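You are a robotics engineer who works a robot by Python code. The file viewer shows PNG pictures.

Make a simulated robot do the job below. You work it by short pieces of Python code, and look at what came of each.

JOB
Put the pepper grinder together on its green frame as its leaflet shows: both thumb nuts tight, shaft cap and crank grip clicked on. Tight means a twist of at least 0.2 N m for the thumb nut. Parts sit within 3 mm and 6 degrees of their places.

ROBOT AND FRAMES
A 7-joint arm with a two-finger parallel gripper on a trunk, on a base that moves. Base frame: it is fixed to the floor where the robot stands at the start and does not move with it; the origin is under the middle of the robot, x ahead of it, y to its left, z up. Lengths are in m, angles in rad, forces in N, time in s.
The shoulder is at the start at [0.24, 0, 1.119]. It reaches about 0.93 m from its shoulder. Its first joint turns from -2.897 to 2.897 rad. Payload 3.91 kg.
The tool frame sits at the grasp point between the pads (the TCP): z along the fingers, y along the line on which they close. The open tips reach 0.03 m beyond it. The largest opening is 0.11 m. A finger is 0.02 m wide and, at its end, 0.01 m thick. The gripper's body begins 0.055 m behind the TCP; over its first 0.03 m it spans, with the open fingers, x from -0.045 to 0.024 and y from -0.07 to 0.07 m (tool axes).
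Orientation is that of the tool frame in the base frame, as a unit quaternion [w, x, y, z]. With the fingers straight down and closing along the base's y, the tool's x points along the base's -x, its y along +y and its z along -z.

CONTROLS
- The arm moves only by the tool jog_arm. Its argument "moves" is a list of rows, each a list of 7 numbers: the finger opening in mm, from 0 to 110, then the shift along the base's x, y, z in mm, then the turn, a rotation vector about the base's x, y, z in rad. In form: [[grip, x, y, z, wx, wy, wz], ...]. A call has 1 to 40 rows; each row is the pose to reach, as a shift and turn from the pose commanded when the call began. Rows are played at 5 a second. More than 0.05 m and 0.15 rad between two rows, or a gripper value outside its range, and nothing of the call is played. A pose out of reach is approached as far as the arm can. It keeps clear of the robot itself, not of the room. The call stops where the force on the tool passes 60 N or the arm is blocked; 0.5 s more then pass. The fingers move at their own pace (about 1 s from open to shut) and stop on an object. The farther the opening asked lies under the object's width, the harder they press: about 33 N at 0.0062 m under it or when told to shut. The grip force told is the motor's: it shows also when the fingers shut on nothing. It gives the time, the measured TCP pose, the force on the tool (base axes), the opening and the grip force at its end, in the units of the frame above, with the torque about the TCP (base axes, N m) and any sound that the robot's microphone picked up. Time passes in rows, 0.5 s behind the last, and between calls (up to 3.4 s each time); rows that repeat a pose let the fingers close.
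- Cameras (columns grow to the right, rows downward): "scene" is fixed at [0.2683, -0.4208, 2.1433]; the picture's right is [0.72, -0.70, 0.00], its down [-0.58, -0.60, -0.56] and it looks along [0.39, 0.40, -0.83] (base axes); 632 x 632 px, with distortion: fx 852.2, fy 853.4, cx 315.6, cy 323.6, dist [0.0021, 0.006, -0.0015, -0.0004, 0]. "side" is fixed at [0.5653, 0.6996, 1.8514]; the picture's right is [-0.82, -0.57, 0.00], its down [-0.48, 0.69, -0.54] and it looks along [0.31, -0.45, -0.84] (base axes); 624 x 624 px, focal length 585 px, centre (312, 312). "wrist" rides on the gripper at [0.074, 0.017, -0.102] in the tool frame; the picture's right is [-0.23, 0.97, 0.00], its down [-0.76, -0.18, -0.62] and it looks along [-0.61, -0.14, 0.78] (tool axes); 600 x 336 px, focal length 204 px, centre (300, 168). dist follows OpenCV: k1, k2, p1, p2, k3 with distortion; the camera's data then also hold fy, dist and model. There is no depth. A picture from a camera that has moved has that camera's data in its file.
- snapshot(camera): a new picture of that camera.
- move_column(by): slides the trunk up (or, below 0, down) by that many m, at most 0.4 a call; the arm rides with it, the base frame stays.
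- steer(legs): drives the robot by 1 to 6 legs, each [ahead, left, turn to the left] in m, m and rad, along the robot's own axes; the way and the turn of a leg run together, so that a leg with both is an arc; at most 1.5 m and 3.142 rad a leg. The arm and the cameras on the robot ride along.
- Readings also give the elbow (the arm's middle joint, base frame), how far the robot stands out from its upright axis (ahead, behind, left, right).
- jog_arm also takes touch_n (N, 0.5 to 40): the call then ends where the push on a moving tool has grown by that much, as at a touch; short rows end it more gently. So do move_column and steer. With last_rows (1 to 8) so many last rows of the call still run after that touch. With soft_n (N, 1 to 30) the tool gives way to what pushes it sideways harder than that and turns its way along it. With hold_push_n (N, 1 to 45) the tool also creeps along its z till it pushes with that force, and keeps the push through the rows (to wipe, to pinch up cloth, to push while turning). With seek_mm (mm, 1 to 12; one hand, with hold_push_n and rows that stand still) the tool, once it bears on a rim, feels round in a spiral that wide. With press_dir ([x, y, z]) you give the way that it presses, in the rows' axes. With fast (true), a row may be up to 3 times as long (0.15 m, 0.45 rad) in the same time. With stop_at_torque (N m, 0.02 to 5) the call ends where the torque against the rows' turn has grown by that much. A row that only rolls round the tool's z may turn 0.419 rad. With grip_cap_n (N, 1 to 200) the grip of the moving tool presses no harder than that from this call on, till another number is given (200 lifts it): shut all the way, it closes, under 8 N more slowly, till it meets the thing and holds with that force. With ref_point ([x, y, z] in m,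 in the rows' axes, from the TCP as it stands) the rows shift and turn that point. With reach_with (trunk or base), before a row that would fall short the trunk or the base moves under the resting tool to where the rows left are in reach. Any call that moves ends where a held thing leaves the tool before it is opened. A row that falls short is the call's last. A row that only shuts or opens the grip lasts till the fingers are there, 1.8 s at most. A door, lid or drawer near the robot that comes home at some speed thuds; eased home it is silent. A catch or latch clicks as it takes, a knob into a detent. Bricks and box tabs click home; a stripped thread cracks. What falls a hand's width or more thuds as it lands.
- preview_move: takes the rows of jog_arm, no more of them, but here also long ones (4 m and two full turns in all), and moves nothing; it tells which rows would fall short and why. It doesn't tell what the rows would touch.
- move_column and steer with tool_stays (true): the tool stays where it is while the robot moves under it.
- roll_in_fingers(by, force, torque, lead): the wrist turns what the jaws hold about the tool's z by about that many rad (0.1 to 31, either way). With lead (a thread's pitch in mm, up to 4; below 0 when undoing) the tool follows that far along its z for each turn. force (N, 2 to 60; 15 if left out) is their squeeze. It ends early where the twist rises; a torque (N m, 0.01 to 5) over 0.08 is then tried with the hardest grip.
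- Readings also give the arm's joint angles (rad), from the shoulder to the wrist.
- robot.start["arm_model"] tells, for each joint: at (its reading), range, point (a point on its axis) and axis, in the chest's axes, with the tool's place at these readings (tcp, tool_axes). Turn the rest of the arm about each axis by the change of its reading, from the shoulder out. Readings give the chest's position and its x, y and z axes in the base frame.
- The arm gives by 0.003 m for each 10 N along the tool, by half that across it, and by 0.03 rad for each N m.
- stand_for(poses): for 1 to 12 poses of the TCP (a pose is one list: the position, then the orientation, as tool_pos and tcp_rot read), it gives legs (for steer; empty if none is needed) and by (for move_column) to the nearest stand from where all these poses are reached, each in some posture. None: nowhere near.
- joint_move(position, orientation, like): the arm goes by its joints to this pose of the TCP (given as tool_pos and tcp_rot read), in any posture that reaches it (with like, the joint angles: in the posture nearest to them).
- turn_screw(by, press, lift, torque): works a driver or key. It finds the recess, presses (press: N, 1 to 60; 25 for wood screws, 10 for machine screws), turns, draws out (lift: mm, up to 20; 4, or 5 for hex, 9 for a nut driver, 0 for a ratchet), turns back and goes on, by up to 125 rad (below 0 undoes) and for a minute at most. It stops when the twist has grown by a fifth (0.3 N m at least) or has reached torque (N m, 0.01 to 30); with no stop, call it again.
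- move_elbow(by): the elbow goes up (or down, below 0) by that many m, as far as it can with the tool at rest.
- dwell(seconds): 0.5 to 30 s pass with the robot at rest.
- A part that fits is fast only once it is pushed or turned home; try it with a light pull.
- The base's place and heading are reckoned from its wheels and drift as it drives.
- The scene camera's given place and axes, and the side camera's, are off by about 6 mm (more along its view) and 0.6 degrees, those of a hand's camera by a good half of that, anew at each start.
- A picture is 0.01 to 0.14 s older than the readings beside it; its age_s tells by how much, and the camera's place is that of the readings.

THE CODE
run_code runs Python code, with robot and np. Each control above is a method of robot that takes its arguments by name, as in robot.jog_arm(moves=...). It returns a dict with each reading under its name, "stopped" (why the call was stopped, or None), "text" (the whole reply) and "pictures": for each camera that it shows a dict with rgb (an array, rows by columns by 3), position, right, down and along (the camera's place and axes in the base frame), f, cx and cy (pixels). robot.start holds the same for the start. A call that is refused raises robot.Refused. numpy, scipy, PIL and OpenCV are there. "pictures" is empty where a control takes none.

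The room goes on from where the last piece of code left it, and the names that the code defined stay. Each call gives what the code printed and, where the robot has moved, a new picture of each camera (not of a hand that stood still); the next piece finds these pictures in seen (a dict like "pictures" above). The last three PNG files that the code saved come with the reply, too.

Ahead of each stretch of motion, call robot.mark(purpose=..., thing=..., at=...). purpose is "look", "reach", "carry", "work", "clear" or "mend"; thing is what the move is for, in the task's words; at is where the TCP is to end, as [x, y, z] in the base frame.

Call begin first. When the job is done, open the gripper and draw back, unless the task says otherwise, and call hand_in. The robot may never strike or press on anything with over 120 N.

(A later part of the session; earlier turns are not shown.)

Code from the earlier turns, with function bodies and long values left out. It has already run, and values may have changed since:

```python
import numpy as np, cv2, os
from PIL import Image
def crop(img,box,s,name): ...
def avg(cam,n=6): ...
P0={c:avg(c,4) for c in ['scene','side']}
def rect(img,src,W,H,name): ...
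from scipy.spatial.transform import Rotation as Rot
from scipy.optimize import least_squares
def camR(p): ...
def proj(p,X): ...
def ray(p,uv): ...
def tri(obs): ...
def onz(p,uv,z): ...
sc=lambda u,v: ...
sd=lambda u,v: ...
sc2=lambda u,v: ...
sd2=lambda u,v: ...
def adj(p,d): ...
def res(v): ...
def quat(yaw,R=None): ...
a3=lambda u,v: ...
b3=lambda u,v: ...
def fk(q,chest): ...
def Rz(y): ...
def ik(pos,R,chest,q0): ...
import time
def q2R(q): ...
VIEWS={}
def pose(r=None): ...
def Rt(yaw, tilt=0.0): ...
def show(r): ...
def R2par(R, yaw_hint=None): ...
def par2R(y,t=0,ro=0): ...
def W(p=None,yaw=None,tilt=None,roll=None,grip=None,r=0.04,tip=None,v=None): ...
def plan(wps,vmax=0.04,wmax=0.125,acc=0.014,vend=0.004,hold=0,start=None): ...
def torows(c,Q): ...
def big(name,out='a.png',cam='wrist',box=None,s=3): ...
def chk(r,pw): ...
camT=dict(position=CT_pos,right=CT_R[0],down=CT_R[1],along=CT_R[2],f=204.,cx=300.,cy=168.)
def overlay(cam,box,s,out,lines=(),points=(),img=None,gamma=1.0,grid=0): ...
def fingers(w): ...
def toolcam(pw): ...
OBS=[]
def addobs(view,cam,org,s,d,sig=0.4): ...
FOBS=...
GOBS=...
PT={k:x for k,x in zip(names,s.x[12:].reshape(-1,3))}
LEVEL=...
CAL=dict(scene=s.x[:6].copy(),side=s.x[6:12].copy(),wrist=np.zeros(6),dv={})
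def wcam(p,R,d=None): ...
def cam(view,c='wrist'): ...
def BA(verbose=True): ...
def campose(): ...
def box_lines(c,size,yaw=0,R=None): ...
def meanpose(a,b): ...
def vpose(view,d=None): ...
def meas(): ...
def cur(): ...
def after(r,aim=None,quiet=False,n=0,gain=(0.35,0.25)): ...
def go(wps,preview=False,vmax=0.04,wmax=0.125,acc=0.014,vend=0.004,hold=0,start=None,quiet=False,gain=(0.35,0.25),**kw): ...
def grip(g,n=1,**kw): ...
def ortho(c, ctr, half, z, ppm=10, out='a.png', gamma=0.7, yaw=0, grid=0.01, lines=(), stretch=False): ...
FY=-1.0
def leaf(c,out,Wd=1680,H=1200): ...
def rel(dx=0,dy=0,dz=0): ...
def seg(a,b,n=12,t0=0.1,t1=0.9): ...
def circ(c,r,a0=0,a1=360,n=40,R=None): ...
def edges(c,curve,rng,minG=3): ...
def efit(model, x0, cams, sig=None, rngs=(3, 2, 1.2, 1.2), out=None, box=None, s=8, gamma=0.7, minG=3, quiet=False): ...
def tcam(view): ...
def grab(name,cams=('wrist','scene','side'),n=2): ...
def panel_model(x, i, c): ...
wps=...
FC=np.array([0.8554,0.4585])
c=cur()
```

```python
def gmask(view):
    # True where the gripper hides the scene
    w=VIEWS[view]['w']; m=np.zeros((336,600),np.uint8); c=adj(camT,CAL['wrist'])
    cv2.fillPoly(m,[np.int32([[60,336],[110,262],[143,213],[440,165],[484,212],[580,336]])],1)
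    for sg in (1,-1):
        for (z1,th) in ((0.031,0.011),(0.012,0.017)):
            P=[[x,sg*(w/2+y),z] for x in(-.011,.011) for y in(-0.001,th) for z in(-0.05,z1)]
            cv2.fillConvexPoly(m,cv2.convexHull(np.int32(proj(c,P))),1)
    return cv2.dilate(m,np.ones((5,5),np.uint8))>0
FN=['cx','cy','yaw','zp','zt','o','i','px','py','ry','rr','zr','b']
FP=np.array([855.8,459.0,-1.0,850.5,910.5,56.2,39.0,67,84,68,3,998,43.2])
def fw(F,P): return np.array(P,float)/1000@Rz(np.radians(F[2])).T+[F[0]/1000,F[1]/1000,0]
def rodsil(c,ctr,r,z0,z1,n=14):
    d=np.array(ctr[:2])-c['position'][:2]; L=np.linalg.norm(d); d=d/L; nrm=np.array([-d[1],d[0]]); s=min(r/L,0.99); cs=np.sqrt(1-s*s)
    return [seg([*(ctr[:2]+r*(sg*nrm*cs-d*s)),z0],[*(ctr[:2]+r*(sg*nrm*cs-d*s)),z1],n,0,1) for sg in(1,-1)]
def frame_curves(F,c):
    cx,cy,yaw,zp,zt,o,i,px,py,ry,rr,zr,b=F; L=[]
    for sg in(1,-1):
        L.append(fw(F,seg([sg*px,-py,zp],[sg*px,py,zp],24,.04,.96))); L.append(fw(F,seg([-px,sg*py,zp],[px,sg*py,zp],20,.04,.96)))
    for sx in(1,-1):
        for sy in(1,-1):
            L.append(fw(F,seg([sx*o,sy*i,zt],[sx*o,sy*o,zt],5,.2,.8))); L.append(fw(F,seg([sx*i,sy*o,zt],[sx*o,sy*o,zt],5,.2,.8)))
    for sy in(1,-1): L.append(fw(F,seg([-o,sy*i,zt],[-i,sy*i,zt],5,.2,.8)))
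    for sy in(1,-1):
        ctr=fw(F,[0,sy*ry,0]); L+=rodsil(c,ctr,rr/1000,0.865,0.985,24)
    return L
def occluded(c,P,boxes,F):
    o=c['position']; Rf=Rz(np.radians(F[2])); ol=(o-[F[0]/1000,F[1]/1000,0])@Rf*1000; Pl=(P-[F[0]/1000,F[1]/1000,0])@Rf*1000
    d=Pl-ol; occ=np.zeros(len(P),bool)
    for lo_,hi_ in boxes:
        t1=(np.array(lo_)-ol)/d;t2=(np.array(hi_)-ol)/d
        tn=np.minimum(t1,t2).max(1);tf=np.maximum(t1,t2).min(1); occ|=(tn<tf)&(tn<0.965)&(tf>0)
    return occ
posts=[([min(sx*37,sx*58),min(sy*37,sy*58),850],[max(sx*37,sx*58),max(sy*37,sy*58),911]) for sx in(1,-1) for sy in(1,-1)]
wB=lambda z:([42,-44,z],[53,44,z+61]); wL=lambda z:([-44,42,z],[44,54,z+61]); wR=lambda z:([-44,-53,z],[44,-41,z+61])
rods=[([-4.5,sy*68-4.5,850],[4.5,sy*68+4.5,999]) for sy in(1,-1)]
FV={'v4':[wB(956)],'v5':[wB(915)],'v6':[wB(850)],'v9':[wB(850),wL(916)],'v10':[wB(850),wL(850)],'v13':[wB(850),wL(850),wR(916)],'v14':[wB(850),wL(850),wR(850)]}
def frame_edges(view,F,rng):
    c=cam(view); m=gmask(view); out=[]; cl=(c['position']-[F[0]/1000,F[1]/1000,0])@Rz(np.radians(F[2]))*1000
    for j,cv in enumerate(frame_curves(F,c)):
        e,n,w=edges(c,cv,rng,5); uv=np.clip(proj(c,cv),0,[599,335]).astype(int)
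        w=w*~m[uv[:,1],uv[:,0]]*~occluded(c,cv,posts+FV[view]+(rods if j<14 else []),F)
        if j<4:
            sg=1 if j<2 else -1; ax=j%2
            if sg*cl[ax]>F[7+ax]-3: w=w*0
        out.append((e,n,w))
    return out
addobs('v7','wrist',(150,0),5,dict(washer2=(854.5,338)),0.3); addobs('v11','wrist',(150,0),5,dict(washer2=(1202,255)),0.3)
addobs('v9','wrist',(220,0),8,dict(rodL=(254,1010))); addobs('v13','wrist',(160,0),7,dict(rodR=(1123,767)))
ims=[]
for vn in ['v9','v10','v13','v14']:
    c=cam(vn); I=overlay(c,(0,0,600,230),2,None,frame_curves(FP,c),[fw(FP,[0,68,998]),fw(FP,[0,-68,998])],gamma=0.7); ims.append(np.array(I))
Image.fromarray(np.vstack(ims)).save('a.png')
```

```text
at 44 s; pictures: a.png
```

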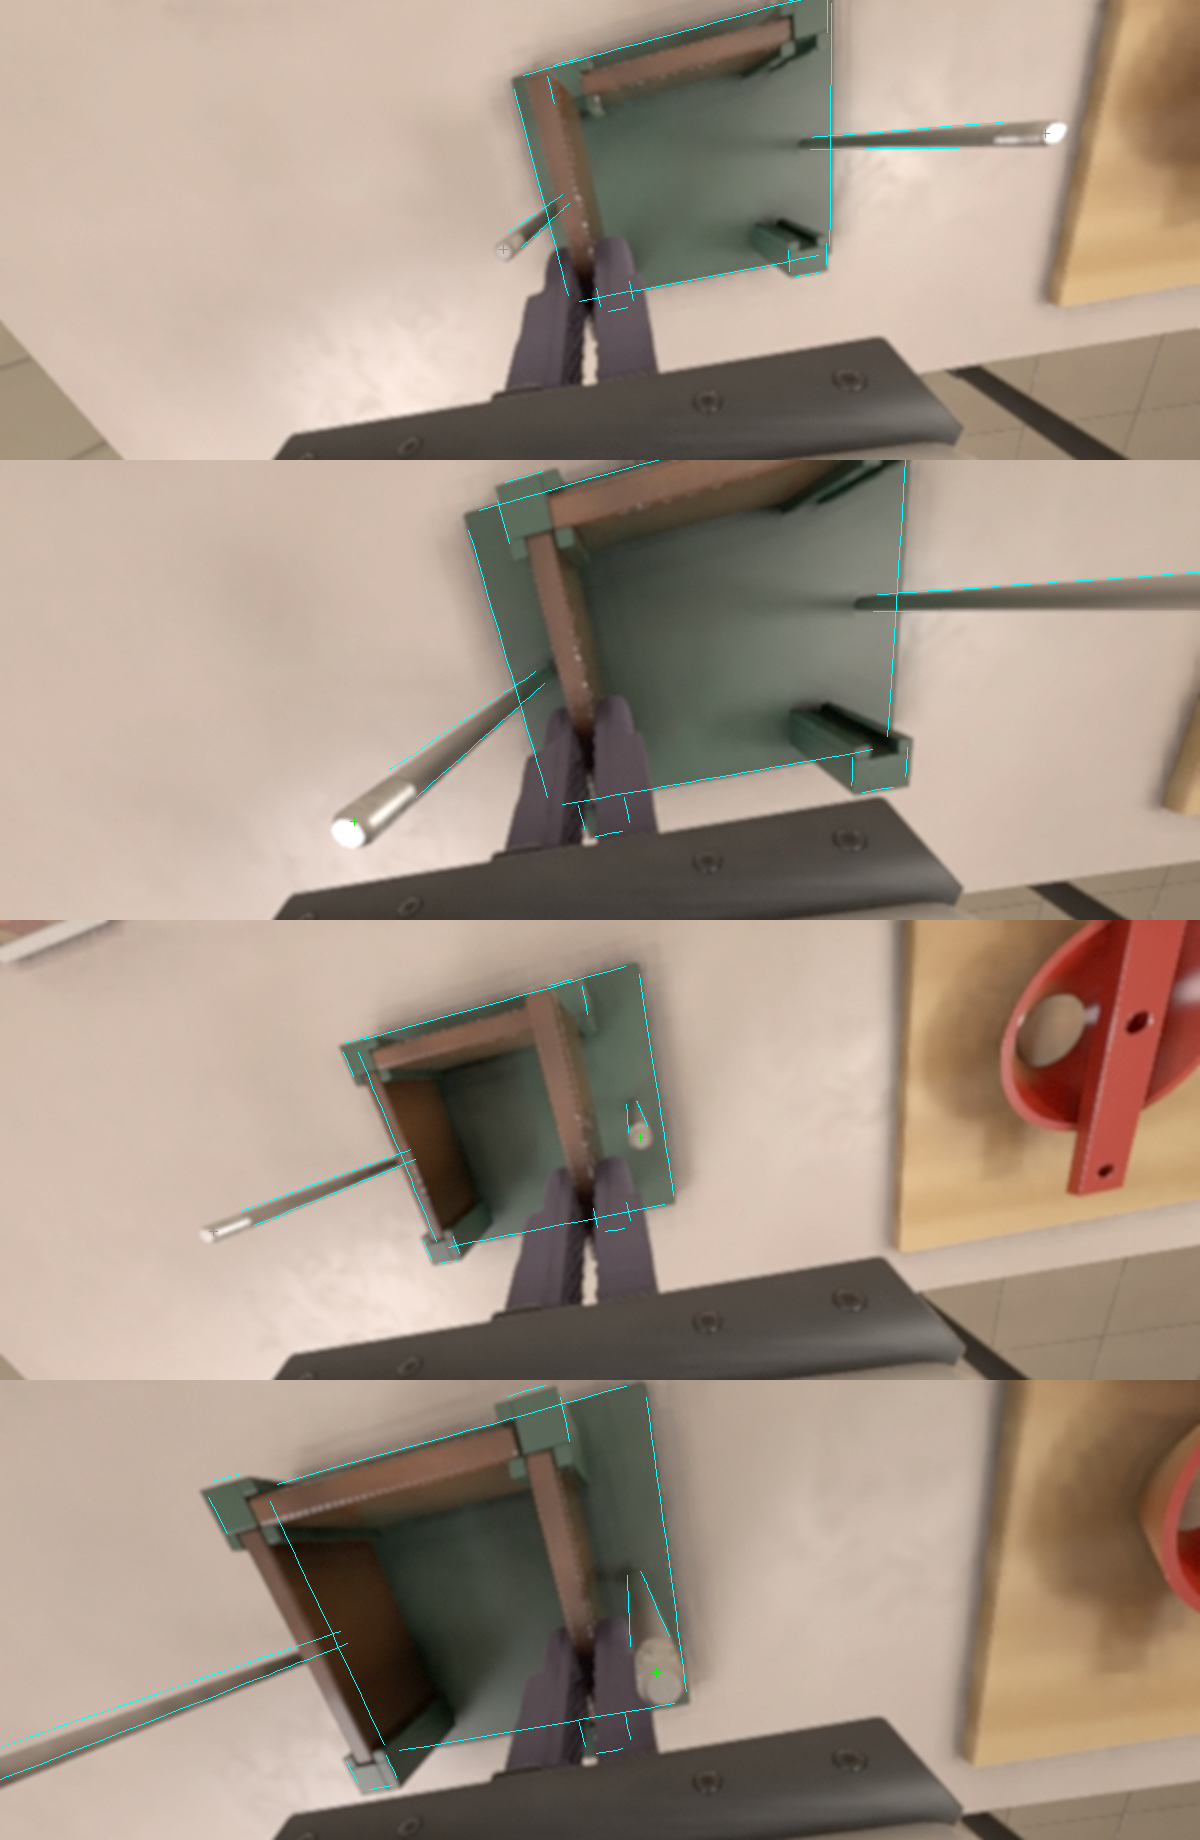

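```python
addobs('v9','wrist',(0,0),2,dict(rodR=(1057,131)),0.7); addobs('v10','wrist',(0,0),2,dict(rodL=(348,373)),0.7); addobs('v13','wrist',(0,0),2,dict(rodL=(207,316)),0.7); addobs('v14','wrist',(0,0),2,dict(rodR=(660,304)),0.8)
addobs('v13','wrist',(0,0),2,dict(hop2=(1104.5,251),hopc=(1137,102)),0.6)
def BA2(rng,verbose=True):
    global FP
    FE={k:frame_edges(k,FP,rng) for k in FV}
    nm=sorted({o[2] for o in OBS}); ix={k:i for i,k in enumerate(nm)}
    vw=sorted({o[0] for o in OBS if o[1]=='wrist'}|{g[0] for g in GOBS}|set(FV)); grp={}
    for o in OBS: grp.setdefault((o[0] if o[1]=='wrist' else 's',o[1]),[]).append(o)
    grp={k:(np.array([ix[o[2]] for o in g]),np.array([o[3:5] for o in g]),np.array([o[5] for o in g])[:,None],g) for k,g in grp.items()}
    n1=18+6*len(vw); n0=n1+len(FP); F0=FP.copy()
    def res(v,dbg=False):
        C={'scene':adj(P0['scene'],v[:6]),'side':adj(P0['side'],v[6:12])};X=v[n0:].reshape(-1,3);F=v[n1:n0]*1000
        TP={k:vpose(k,v[18+6*i:24+6*i]) for i,k in enumerate(vw)}; WC={k:wcam(*TP[k],v[12:18]) for k in vw}
        r=[v[:3]/.006,v[3:6]/.008,v[6:9]/.006,v[9:12]/.008,v[12:15]/.003,v[15:18]/.005,(v[18:n1].reshape(-1,6)/np.array([.0005]*3+[.0010]*3)).ravel(),(F-F0)/5]
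        for (vn,c),(I,uv,sg,g) in grp.items():
            e=proj(C[c] if c!='wrist' else WC[vn],X[I])-uv; r.append((e/sg).ravel())
            if dbg: print(vn,c,'rms',np.sqrt((e**2).mean()).round(2),[(o[2],a.round(1).tolist()) for o,a in zip(g,e) if np.abs(a).max()>0.9])
        e=proj(adj(camT,v[12:18]),np.array([f[0] for f in FOBS]))-np.array([f[1] for f in FOBS]); r.append(e.ravel()/0.7)
        if dbg: print('fing',e.round(1).tolist())
        for vn,c,pt,uv in GOBS: r.append((proj(C[c],TP[vn][0]+TP[vn][1]@np.array(pt))[0]-uv)/0.7)
        for g in LEVEL:
            z=X[[ix[k] for k in g],2]; r.append((z-z.mean())/0.0004)
        r.append((X[ix['rodL']]-fw(F,[0,F[9],F[11]]))/0.0001); r.append((X[ix['rodR']]-fw(F,[0,-F[9],F[11]]))/0.0001)
        for k in FV:
            cv=np.concatenate(frame_curves(F,WC[k])); e,n,w=FEc[k]
            d=((proj(WC[k],cv)-e)*n).sum(1)*w; r.append(d/0.6)
            if dbg: print(k,'edge rms %.2f n %d'%(np.sqrt((d[w>0]**2).mean()),(w>0).sum()))
        return np.concatenate(r)
    FEc={k:[np.concatenate([a[j] for a in FE[k]]) for j in range(3)] for k in FV}
    v0=np.r_[CAL['scene'],CAL['side'],CAL['wrist'],np.concatenate([CAL['dv'].get(k,np.zeros(6)) for k in vw]),FP/1000,np.concatenate([PT[k] for k in nm])]
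    s=least_squares(res,v0,loss='soft_l1',x_scale=0.001,max_nfev=12,diff_step=None); v=s.x
    CAL['scene'],CAL['side'],CAL['wrist']=v[:6],v[6:12],v[12:18]; FP=v[n1:n0]*1000
    for i,k in enumerate(vw): CAL['dv'][k]=v[18+6*i:24+6*i]
    for k in nm: PT[k]=v[n0:].reshape(-1,3)[ix[k]]
    if verbose:
        res(v,True); sd_=np.sqrt(np.diag(np.linalg.pinv(s.jac.T@s.jac)))
        print('scene',v[:6],'side',v[6:12]);print('wrist',v[12:18],'+-',sd_[12:18]); print({k:(d*1000).round(1).tolist() for k,d in CAL['dv'].items()})
        print(dict(zip(FN,FP.round(2).tolist())),(sd_[n1:n0]*1000).round(2))
t0=time.time(); BA2(2.5,False); print(time.time()-t0)
```

```text
12.596898317337036
at 44 s; pictures: none, as the robot has not moved
```

```python
BA2(1.3)
for k in PT: print(k,PT[k],end='; ')
```

```text
s scene rms 0.25 [('board_c', [-1.0, -0.2]), ('rodR', [0.3, -1.2])]
s side rms 0.24 [('dr_a', [-0.9, -0.2])]
v0 wrist rms 0.28 [('crankhole', [-1.0, -0.5])]
v1 wrist rms 0.28 []
v2 wrist rms 0.25 []
v7 wrist rms 0.06 []
v11 wrist rms 0.04 []
v9 wrist rms 0.48 []
v13 wrist rms 0.28 []
v10 wrist rms 0.04 []
v14 wrist rms 1.99 [('rodR', [2.7, 0.8])]
fing [[-1.2, 0.3], [1.2, 1.2], [0.4, 0.2], [-1.0, -0.3], [-1.3, 1.3], [0.1, -0.9], [0.4, 0.7]]
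v4 edge rms 0.35 n 124
v5 edge rms 0.25 n 108
v6 edge rms 0.24 n 70
v9 edge rms 0.33 n 153
v10 edge rms 0.20 n 143
v13 edge rms 0.41 n 149
v14 edge rms 0.23 n 115
scene [ 0.0025 -0.0009 -0.0059 -0.003   0.0153  0.0069] side [ 0.0043 -0.0018 -0.0007 -0.0008  0.0063 -0.003 ]
wrist [-0.0014  0.0021 -0.0033 -0.0023 -0.0029 -0.0015] +- [0.0003 0.0003 0.0008 0.0008 0.0008 0.0015]
{'v0': [-0.1, 0.2, 0.7, 0.3, -0.1, -0.3], 'v1': [0.1, -0.5, 0.3, -0.1, 0.2, -0.4], 'v2': [0.0, -0.1, -0.2, -0.2, -0.3, 0.3], 'v10': [0.1, 0.2, -0.1, 0.4, 0.7, 0.6], 'v11': [-0.0, 0.2, 0.0, 0.1, 0.0, -0.1], 'v13': [-0.0, -0.2, -0.2, 0.4, -0.7, 0.7], 'v14': [0.9, 0.2, -0.4, -1.5, -0.5, -1.5], 'v4': [-0.0, -0.1, -0.5, -0.7, 0.2, -0.3], 'v5': [-0.8, -0.0, -0.0, 0.1, 0.0, -0.2], 'v6': [-0.5, -0.6, 0.3, 2.6, -0.3, 0.1], 'v7': [0.0, 0.4, -0.0, 0.1, -0.0, -0.0], 'v9': [0.2, 0.1, 0.2, -0.1, 0.0, 0.5]}
{'cx': 855.97, 'cy': 458.32, 'yaw': -0.95, 'zp': 852.3, 'zt': 912.98, 'o': 55.97, 'i': 38.34, 'px': 67.57, 'py': 84.82, 'ry': 68.12, 'rr': 2.72, 'zr': 1001.19, 'b': 43.2} [0.29 0.35 0.09 1.15 0.99 0.2  0.15 0.25 0.31 0.23 0.03 0.88 5.  ]
deckh1 [ 0.9069 -0.2004  0.8593]; deckh2 [ 0.9192 -0.336   0.8592]; deckc [ 0.9123 -0.268   0.8689]; blue [ 0.7797 -0.3018  0.8611]; cap [ 0.8155 -0.3486  0.8602]; ring [ 0.7704 -0.2061  0.8711]; washer1 [ 0.8546 -0.1203  0.8514]; crankhole [ 0.9302 -0.15    0.8602]; crankpin [ 0.9246 -0.0801  0.8664]; nutA [ 0.9711 -0.0601  0.8629]; nutB [1.1145 0.0036 0.8629]; grip [ 1.1106 -0.0858  0.8816]; shafttop [ 1.0877 -0.1396  0.9617]; sp1 [0.9182 0.0555 0.9067]; sp2 [ 0.9184 -0.005   0.9067]; bush [0.8562 0.0749 0.8613]; hopc [0.8377 0.1661 0.8912]; hop1 [0.9057 0.1681 0.8909]; hop2 [0.7698 0.1639 0.8909]; knob [0.7758 0.0604 0.8811]; board_c [ 0.7207 -0.3637  0.8474]; rodL [0.8571 0.5264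 1.0012]; rodR [0.8549 0.3903 1.0012]; rodLb [0.8578 0.5269 0.8542]; rodRb [0.855  0.3912 0.8542]; fFL [0.7902 0.5445 0.8509]; fFR [0.7882 0.3759 0.8509]; fBR [0.9214 0.3736 0.8509]; p1L [0.9883 0.2164 0.9087]; p1R [0.9884 0.1338 0.9086]; p2L [1.0424 0.2166 0.9087]; p2R [1.0428 0.1345 0.9086]; p3L [1.0973 0.2175 0.9087]; p3R [1.0978 0.1344 0.9085]; postFL [0.8082 0.5085 0.9117]; postFR [0.8069 0.4121 0.9134]; postBL [0.9066 0.506  0.9136]; postBR [0.9058 0.4092 0.9127]; dr_a [ 0.7997 -0.0577  0.8882]; dr_b [ 0.7286 -0.0501  0.8881]; board_d [0.7179 0.2335 0.8475]; washer2 [1.0152 0.1537 0.8516];
at 44 s; pictures: none, as the robot has not moved
```

```python
CS,CD=cam('s','scene'),cam('s','side')
fa=tri([(CS,(240+649/7,280+832/7)),(CD,(200+915/4,110+760/4))]);fb=tri([(CS,(240+888/7,280+672/7)),(CD,(200+795/4,110+679/4))]);print(fa,fb)
dm=(fa[0]+fb[0])/2; print(dm)
robot.mark(purpose='clear',thing='right wall panel',at=[0.826,0.411,1.05])
grip(17)
robot.mark(purpose='reach',thing='drawer',at=[dm[0],dm[1],0.923])
c=cur()
wps=[W([c[0]-0.002,c[1],1.06],r=0.03),W([0.80,0.20,1.06],r=0.08,yaw=176,tilt=4,grip=24),W(tip=[dm[0],dm[1],0.99],yaw=173.9,tilt=0,roll=0,r=0.03),W(tip=[dm[0],dm[1],0.93],v=0.025)]
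go(wps,preview=True)
```

```text
(array([0.7386, 0.0444, 0.9071]), [0.4, 0.4]) (array([0.8102, 0.0358, 0.9069]), [0.3, 0.3])
[0.7744 0.0401 0.907 ]
t 45.2 stop None | tcp [0.8285 0.4118 0.926 ] tip [0.8364 0.4118 0.897 ] yaw 179.43 z [ 0.2617 -0.0013 -0.9651] 
   F [0.3, 0.1, -0.4] T [0.0, -0.02, 0.0] w 0.0168 gf 0.0 q [-1.892, 1.689, 1.613, 2.185, 1.574, 1.215, -0.297]
    ['mean force: [0.02, 0.23, 0.07]', "joints allow a turn about the tool's z of: [3.142, -2.618]"]
    meas [  0.8282   0.4113   0.9262 179.3899  15.1061   0.0443] err mm [-0.   -0.01  0.  ] deg [-0. -0. -0.] rd-m [ 0.3  0.5 -0.2] 0 rows
17 rows every row is in reach
at 45 s; pictures: scene, wrist, side
```

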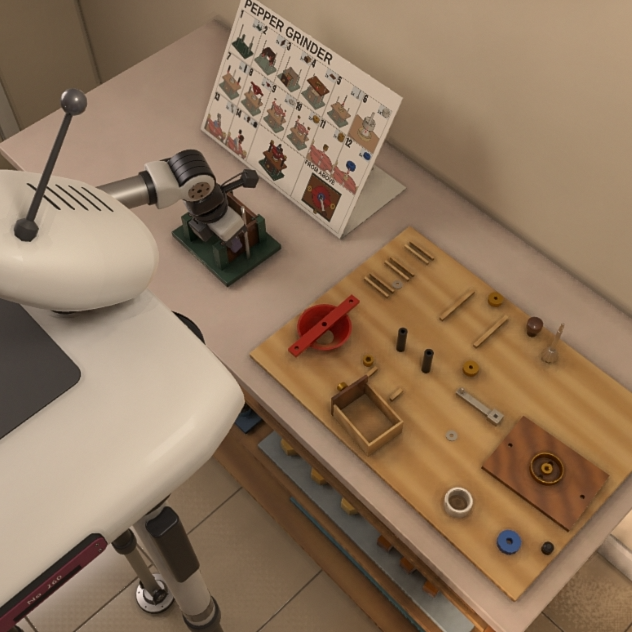

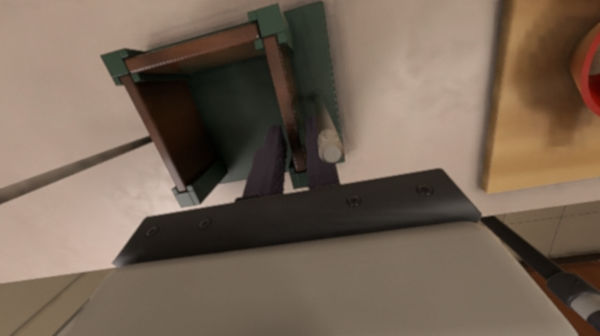

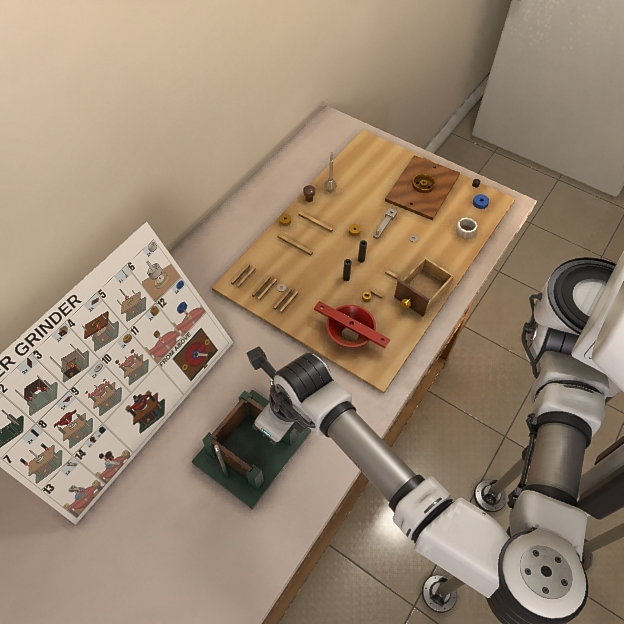

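```python
go(wps)
v=grab('v15')
overlay(cam('v15'),(200,0,520,200),5,'a.png',gamma=0.7)
ortho(cam('v15'),dm,(0.06,0.05),0.907,10,'b.png',yaw=-6.1,gamma=0.7)
```

```text
t 49.0 stop None | tcp [0.7732 0.0393 0.9597] tip [0.773  0.0392 0.9297] yaw 173.69 z [-0.0062 -0.0037 -1.    ] 
   F [0.1, 0.3, 0.1] T [-0.01, 0.02, -0.02] w 0.0237 gf 0.0 q [-0.969, 1.847, 1.485, 2.503, 1.332, 1.398, -1.415]
    ["joints allow a turn about the tool's z of: [4.363, -1.571]"]
    meas [  0.7744   0.0393   0.9597 173.6263  -0.2731  -0.2446] err mm [ 0.08 -0.84 -0.35] deg [-0.27 -0.27 -0.24] rd-m [-1.2 -0.   0. ] 17 rows
at 49 s; pictures: scene, wrist, side, a.png, b.png
```

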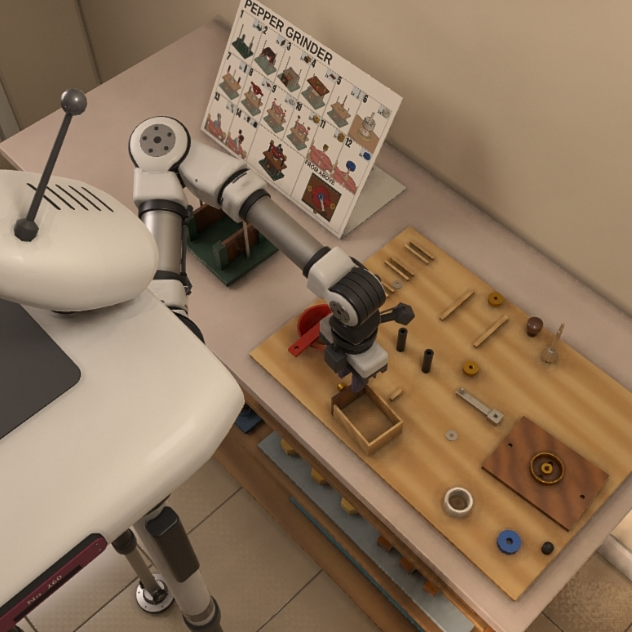

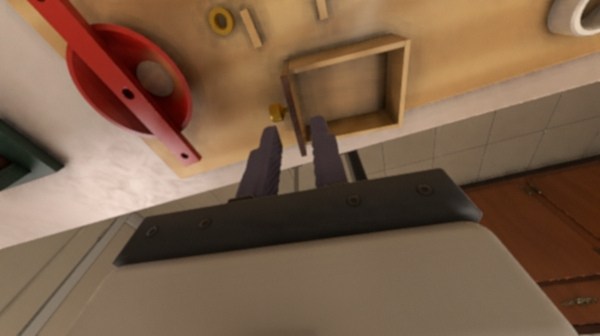

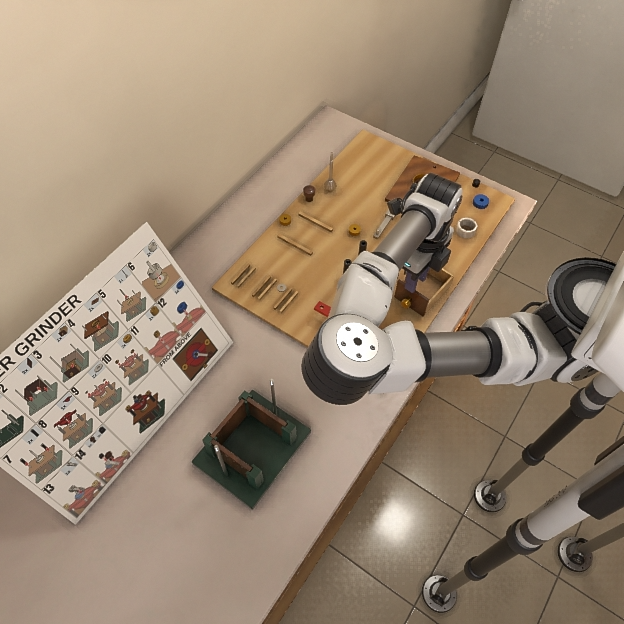

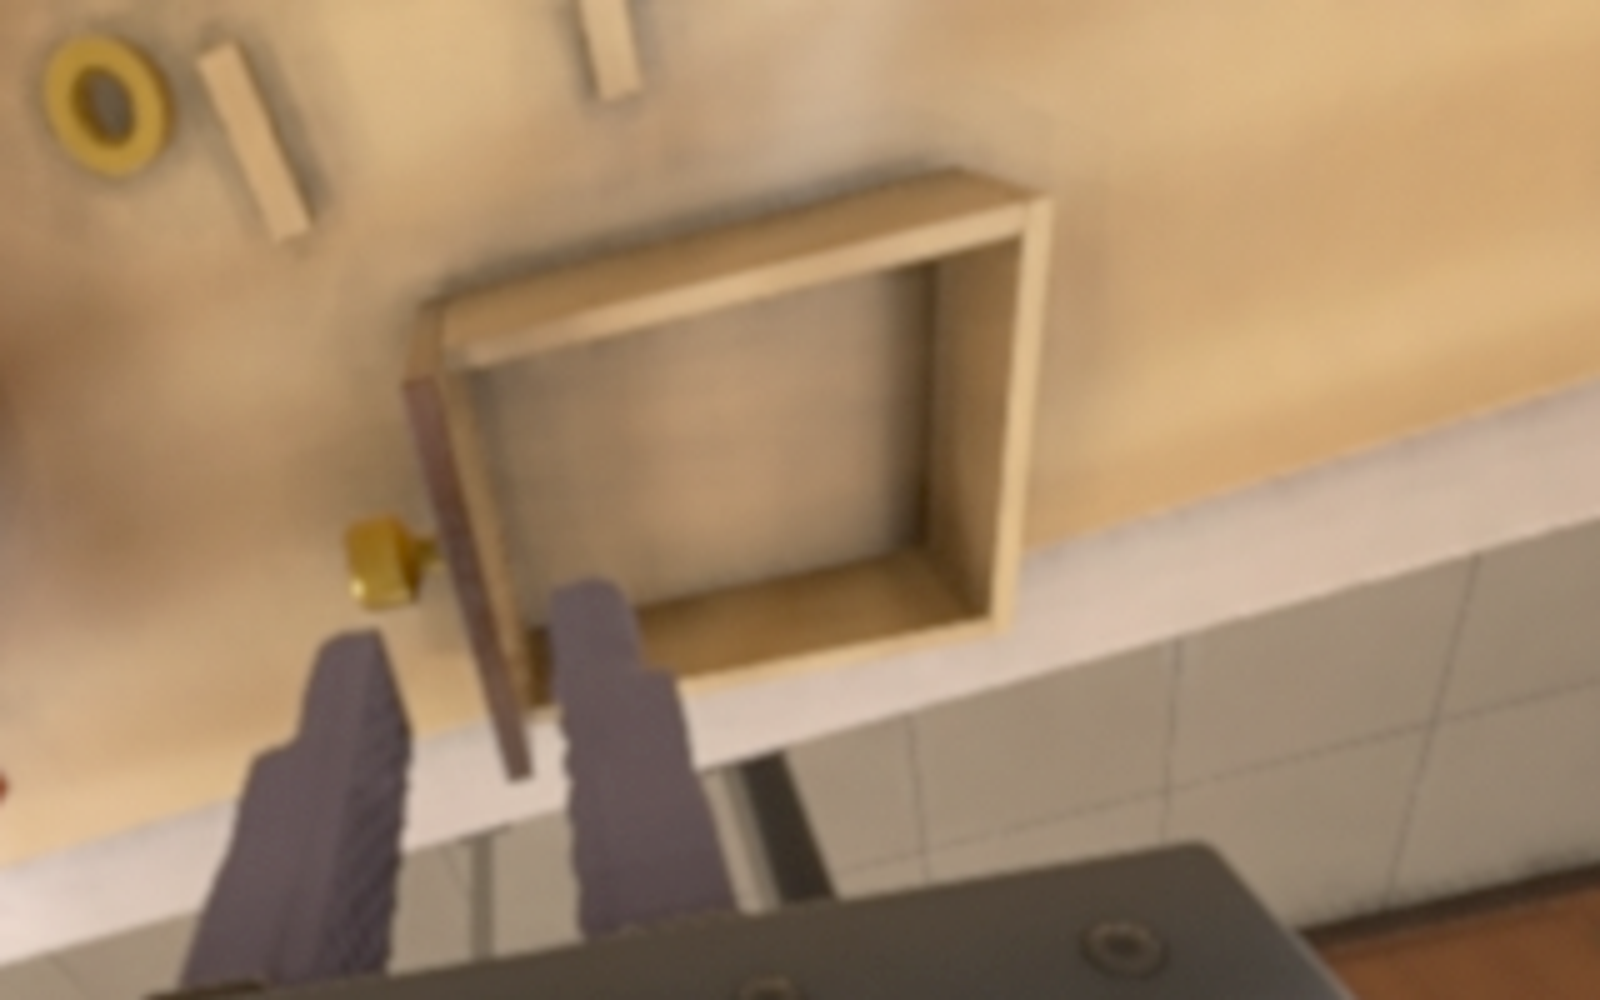

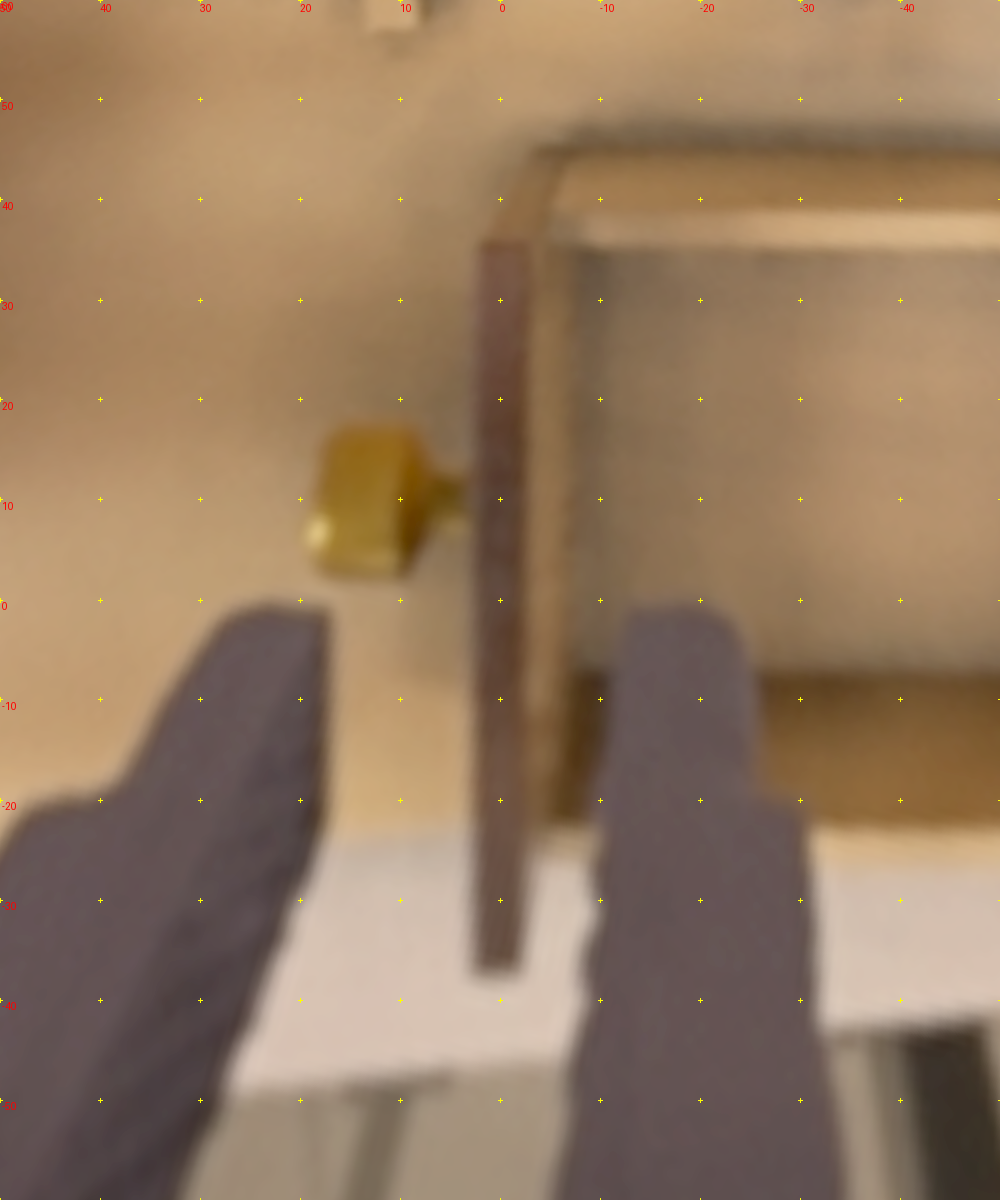

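```python
go([W(tip=[0.7737,0.0403,0.8938],yaw=173.55,tilt=0,roll=0,grip=18)],vmax=0.015)
grip(0)
v=grab('v16')
def drawer_model(x,i,c):
    # x: front-top centre (mm), yaw of front direction, pitch(deg), width, length(front mid to back), box top below front top
    R=Rz(np.radians(x[3]))@Rot.from_rotvec([0,np.radians(x[4]),0]).as_matrix(); o=x[:3]/1000
    P=lambda a,b,z:o+R@np.array([a,b,z])/1000
    w,L,h=x[5]/2,x[6],x[7]
    return [seg(P(2.5,-w,0),P(2.5,-12,0),8),seg(P(-2.5,-w,0),P(-2.5,-12,0),8),seg(P(2.5,-w,0),P(-2.5,-w,0),4,.3,.7),
      seg(P(-10,-w,-h),P(-L,-w,-h),14),seg(P(-L,-w,-h),P(-L,w,-h),14),seg(P(-30,w,-h),P(-L,w,-h),10),seg(P(-5,-w,-59),P(-L,-w,-59),14)]
xd=efit(drawer_model,[0,0,-17,83.5,0,72.5,94.5,19],[tcam('v16')],[1,1,1,1,0.2,1.5,2,1.5],out='a.png')
```

```text
t 50.0 stop None | tcp [0.7733 0.0408 0.9237] tip [0.7733 0.0408 0.8937] yaw 173.70 z [ 0. -0. -1.] 
   F [0.1, 0.3, 0.4] T [0.0, 0.0, -0.05] w 0.018 gf 0.0 q [-0.944, 1.819, 1.609, 2.52, 1.454, 1.351, -1.45]
    ["joints allow a turn about the tool's z of: [4.363, -1.571]"]
    meas [  0.7734   0.0404   0.9236 173.6685  -0.0143   0.0546] err mm [-0.27  0.14 -0.21] deg [ 0.12 -0.01  0.05] rd-m [-0.1  0.4  0.1] 3 rows
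t 50.8 stop None | tcp [0.7733 0.0409 0.9238] tip [0.7733 0.041  0.8938] yaw 173.35 z [ 0.0001  0.002  -1.    ] 
   F [0.3, 0.4, -0.5] T [0.01, 0.01, 0.02] w 0.0048 gf 32.7 q [-0.944, 1.819, 1.607, 2.52, 1.454, 1.351, -1.442]
    ['mean force: [0.12, 0.1, -0.29]', "joints allow a turn about the tool's z of: [4.363, -1.571]"]
    meas [  0.7736   0.0408   0.9234 173.1946  -0.0037   0.0952] err mm [ 0.03  0.49 -0.36] deg [-0.38 -0.    0.08] rd-m [-0.3  0.1  0.4] 0 rows
fit [ -0.0084   0.7253 -22.3218  83.6044  -0.0708  70.779   94.8697  15.8979] +- [0.7182 0.383  1.8737 0.1243 0.2234 0.7285 1.048  0.6526] rms px 0.30
at 51 s; pictures: scene, wrist, side, a.png
```

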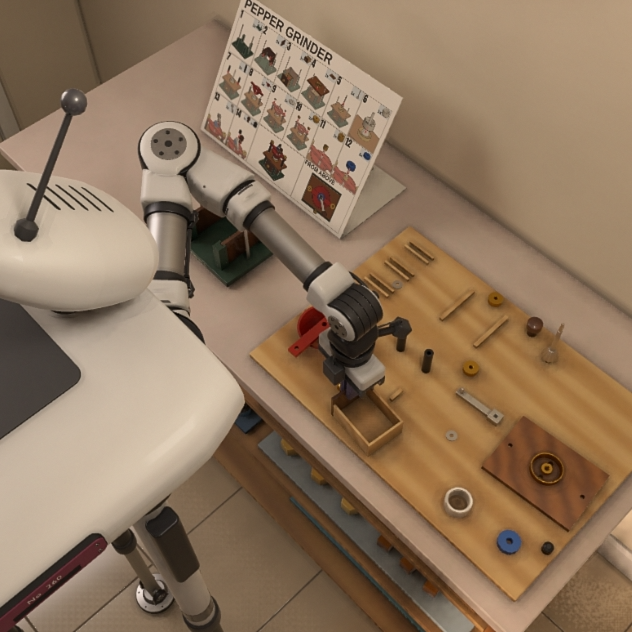

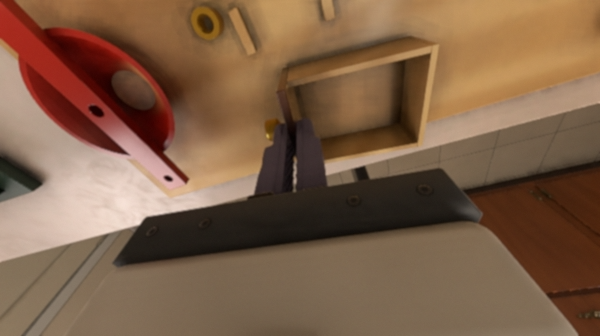

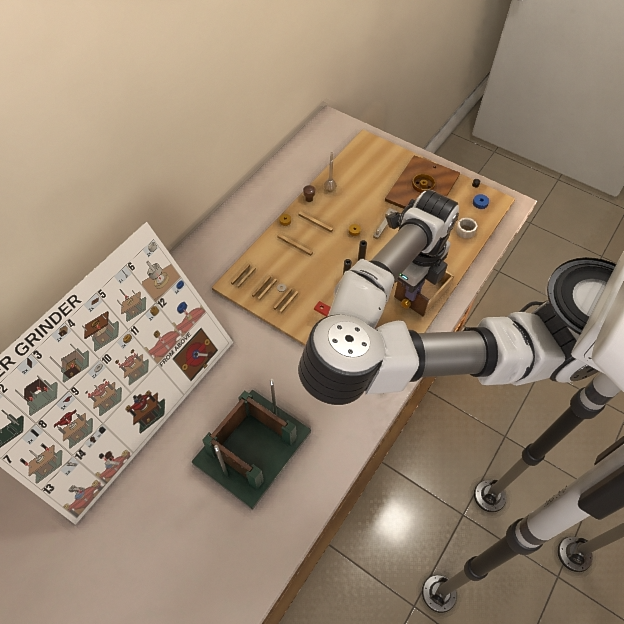

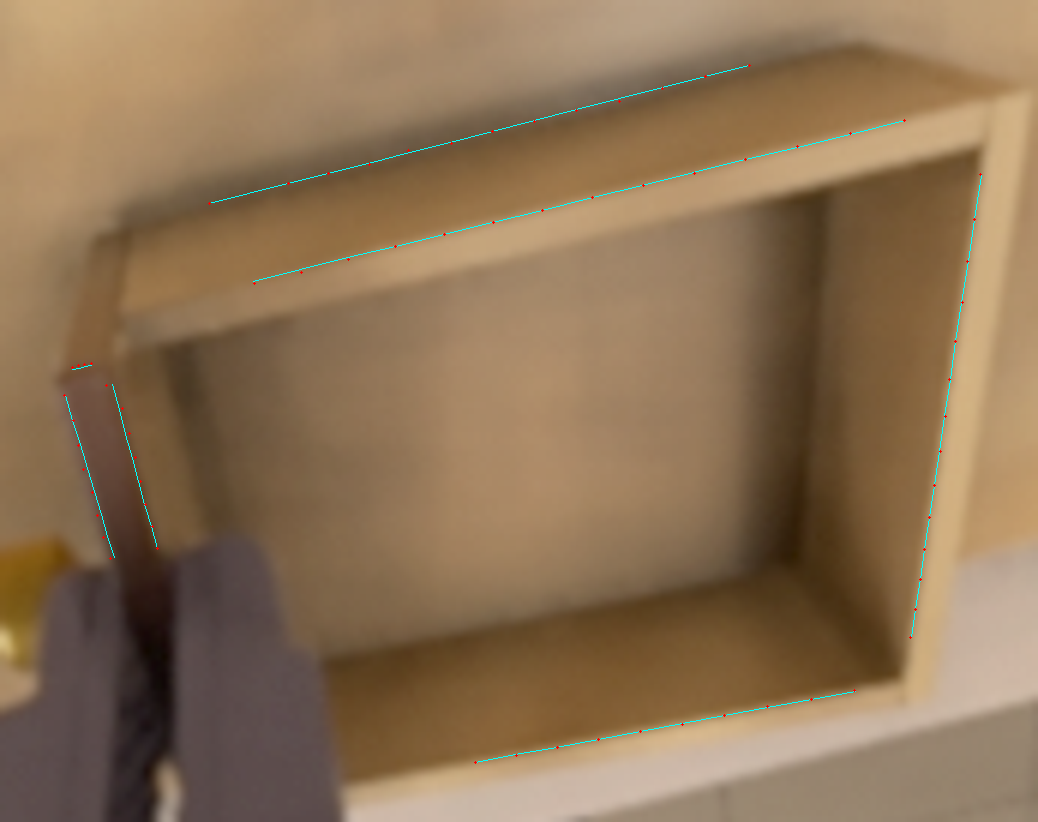

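```python
def FW(x,y,z=0): return fw(FP,[x,y,0])+[0,0,z]
FYAW=FP[2]
c=cur(); tgt=FW(-157,0,0.932)
wps=[W([c[0]+0.003,c[1],1.0],r=0.04),W([0.80,0.15,1.01],yaw=200,r=0.06),W([0.735,0.33,1.01],yaw=245,r=0.07),W([tgt[0]-0.004,tgt[1],0.99],yaw=270+FYAW,r=0.035),W(tgt,v=0.025)]
def clearance(wps,ptsT,obst):
    c,Q=plan(wps,0.01,0.03); best={}
    for k in Q:
        P=k[:3]+np.array(ptsT)@par2R(*k[3:6]).T
        for n,(lo_,hi_) in obst.items():
            d=np.linalg.norm(np.maximum(0,np.maximum(np.array(lo_)-P,P-np.array(hi_))),axis=1).min(); best[n]=min(best.get(n,9),d)
    print({n:round(d*1000,1) for n,d in best.items()})
def boxpts(lo_,hi_,step=0.004):
    g=[np.linspace(a,b,max(2,int((b-a)/step)+1)) for a,b in zip(lo_,hi_)]; P=np.stack(np.meshgrid(*g),-1).reshape(-1,3)
    return P[((P==np.array(lo_))|(P==np.array(hi_))).any(1)]
OB={'rodR':([0.852,0.387,0.85],[0.858,0.393,1.001]),'rodL':([0.854,0.523,0.85],[0.860,0.529,1.001]),'box':([0.799,0.401,0.85],[0.913,0.515,0.913]),'hopper':([0.755,0.12,0.85],[0.92,0.21,0.891]),'spacers':([0.91,-0.013,0.85],[0.926,0.063,0.907])}
clearance(wps,boxpts([-0.037,-0.022,0.016],[0.037,0.095,0.076]),OB)
go(wps,preview=True)
```

```text
{'rodR': np.float64(29.8), 'rodL': np.float64(65.1), 'box': np.float64(1.5), 'hopper': np.float64(37.8), 'spacers': np.float64(56.3)}
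19 rows would fall short: row 15, 17, 18, 19 (row 15: the arm would meet the robot's body; short by 0.01 m and 0.035 rad; another posture of the arm reaches the last pose; with reach_with the robot looks for a place from which the rows are in reach)
at 51 s; pictures: scene, wrist, side
```

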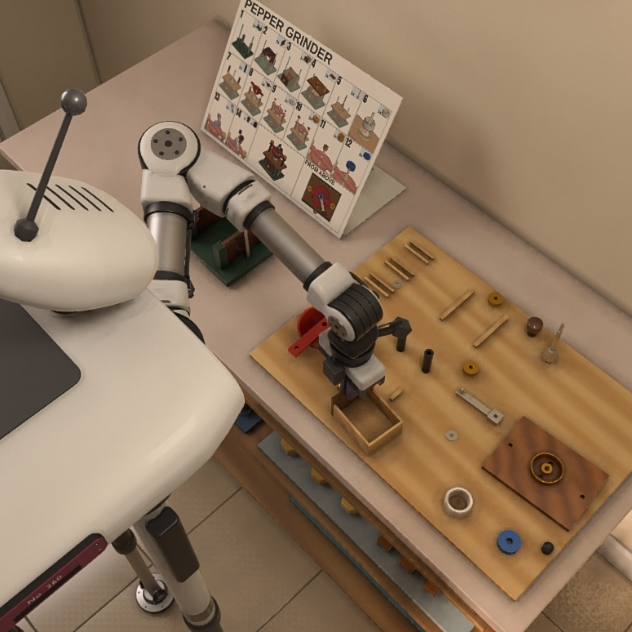

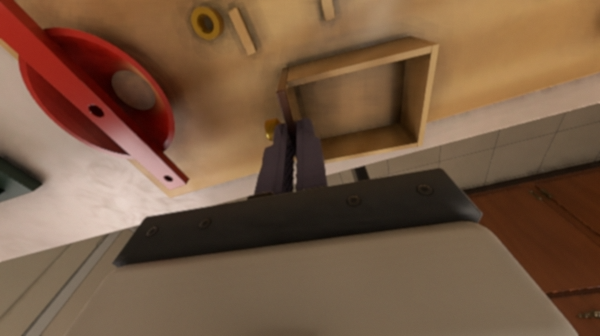

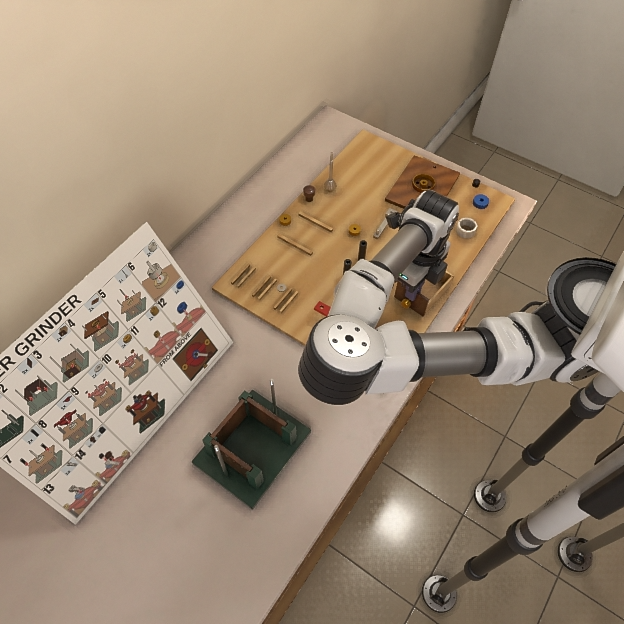

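```python
tgt=FW(-112,0,0.9945)
wps=[W([c[0]+0.003,c[1],1.0],r=0.04),W([0.80,0.15,1.015],yaw=200,r=0.06),W([0.745,0.33,1.02],yaw=252,r=0.07),W([tgt[0]-0.008,tgt[1],1.015],yaw=270+FYAW,r=0.03),W(tgt,v=0.02)]
clearance(wps,boxpts([-0.037,-0.022,0.016],[0.037,0.095,0.076]),OB)
go(wps+[W(FW(-112,0,0.929),r=0.002),W(FW(-52,0,0.929))],preview=True)
```

```text
{'rodR': np.float64(9.6), 'rodL': np.float64(31.0), 'box': np.float64(5.4), 'hopper': np.float64(40.0), 'spacers': np.float64(57.5)}
23 rows every row is in reach
at 51 s; pictures: scene, wrist, side
```

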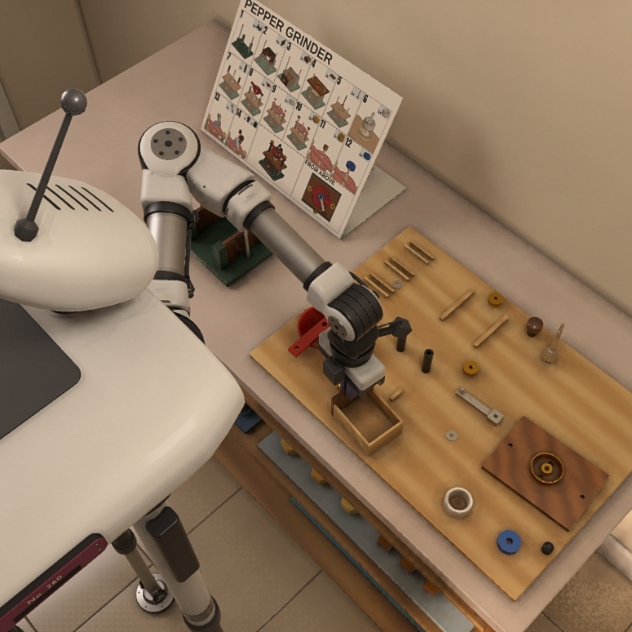

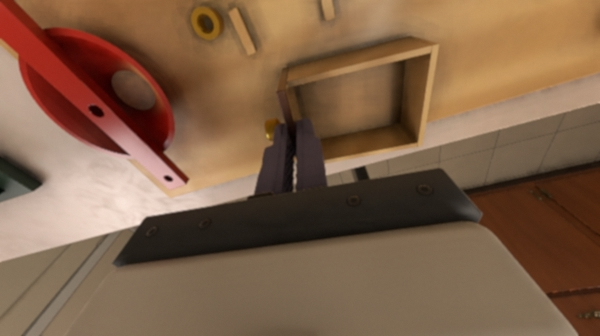

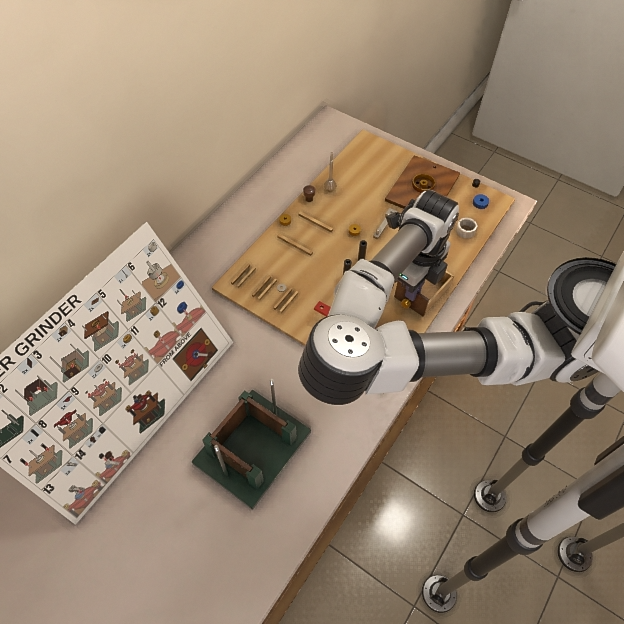

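```python
tgt=FW(-115,0,0.9945)
wps=[W([c[0]+0.003,c[1],1.0],r=0.04),W([0.80,0.14,1.015],yaw=205,r=0.06),W([0.732,0.32,1.02],yaw=264,r=0.05),W([tgt[0]-0.011,tgt[1],1.015],yaw=270+FYAW,r=0.025),W(tgt,v=0.02)]
clearance(wps,boxpts([-0.037,-0.022,0.016],[0.037,0.095,0.076]),OB)
cc,Q=plan(wps+[W(FW(-115,0,0.929),r=0.002),W(FW(-52,0,0.929))]); t=robot.preview_move(moves=torows(cc,Q))['text']; print(t)
if t.startswith('every'):
    robot.mark(purpose='carry',thing='drawer',at=list(FW(-115,0,0.929)))
    go(wps)
    v=grab('v17')
    overlay(cam('v17'),(200,0,520,200),5,'a.png',frame_curves(FP,cam('v17')),gamma=0.7)
```

```text
{'rodR': np.float64(22.7), 'rodL': np.float64(32.4), 'box': np.float64(5.4), 'hopper': np.float64(40.5), 'spacers': np.float64(52.0)}
every row is in reach
t 55.4 stop None | tcp [0.742  0.4595 0.9936] tip [0.742  0.4596 0.9636] yaw -91.05 z [-0.0014  0.0043 -1.    ] 
   F [0.8, -0.6, -0.9] T [0.03, 0.04, 0.0] w 0.0048 gf 33.0 q [-2.021, 1.768, 1.452, 2.11, 1.346, 1.571, -1.655]
    ["joints allow a turn about the tool's z of: [4.712, -1.396]"]
    meas [  0.7418   0.4593   0.9941 268.8868   0.2638   0.0882] err mm [ 0.78 -0.89 -0.42] deg [-0.16  0.27  0.05] rd-m [ 0.2  0.2 -0.5] 21 rows
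at 55 s; pictures: scene, wrist, side, a.png
```

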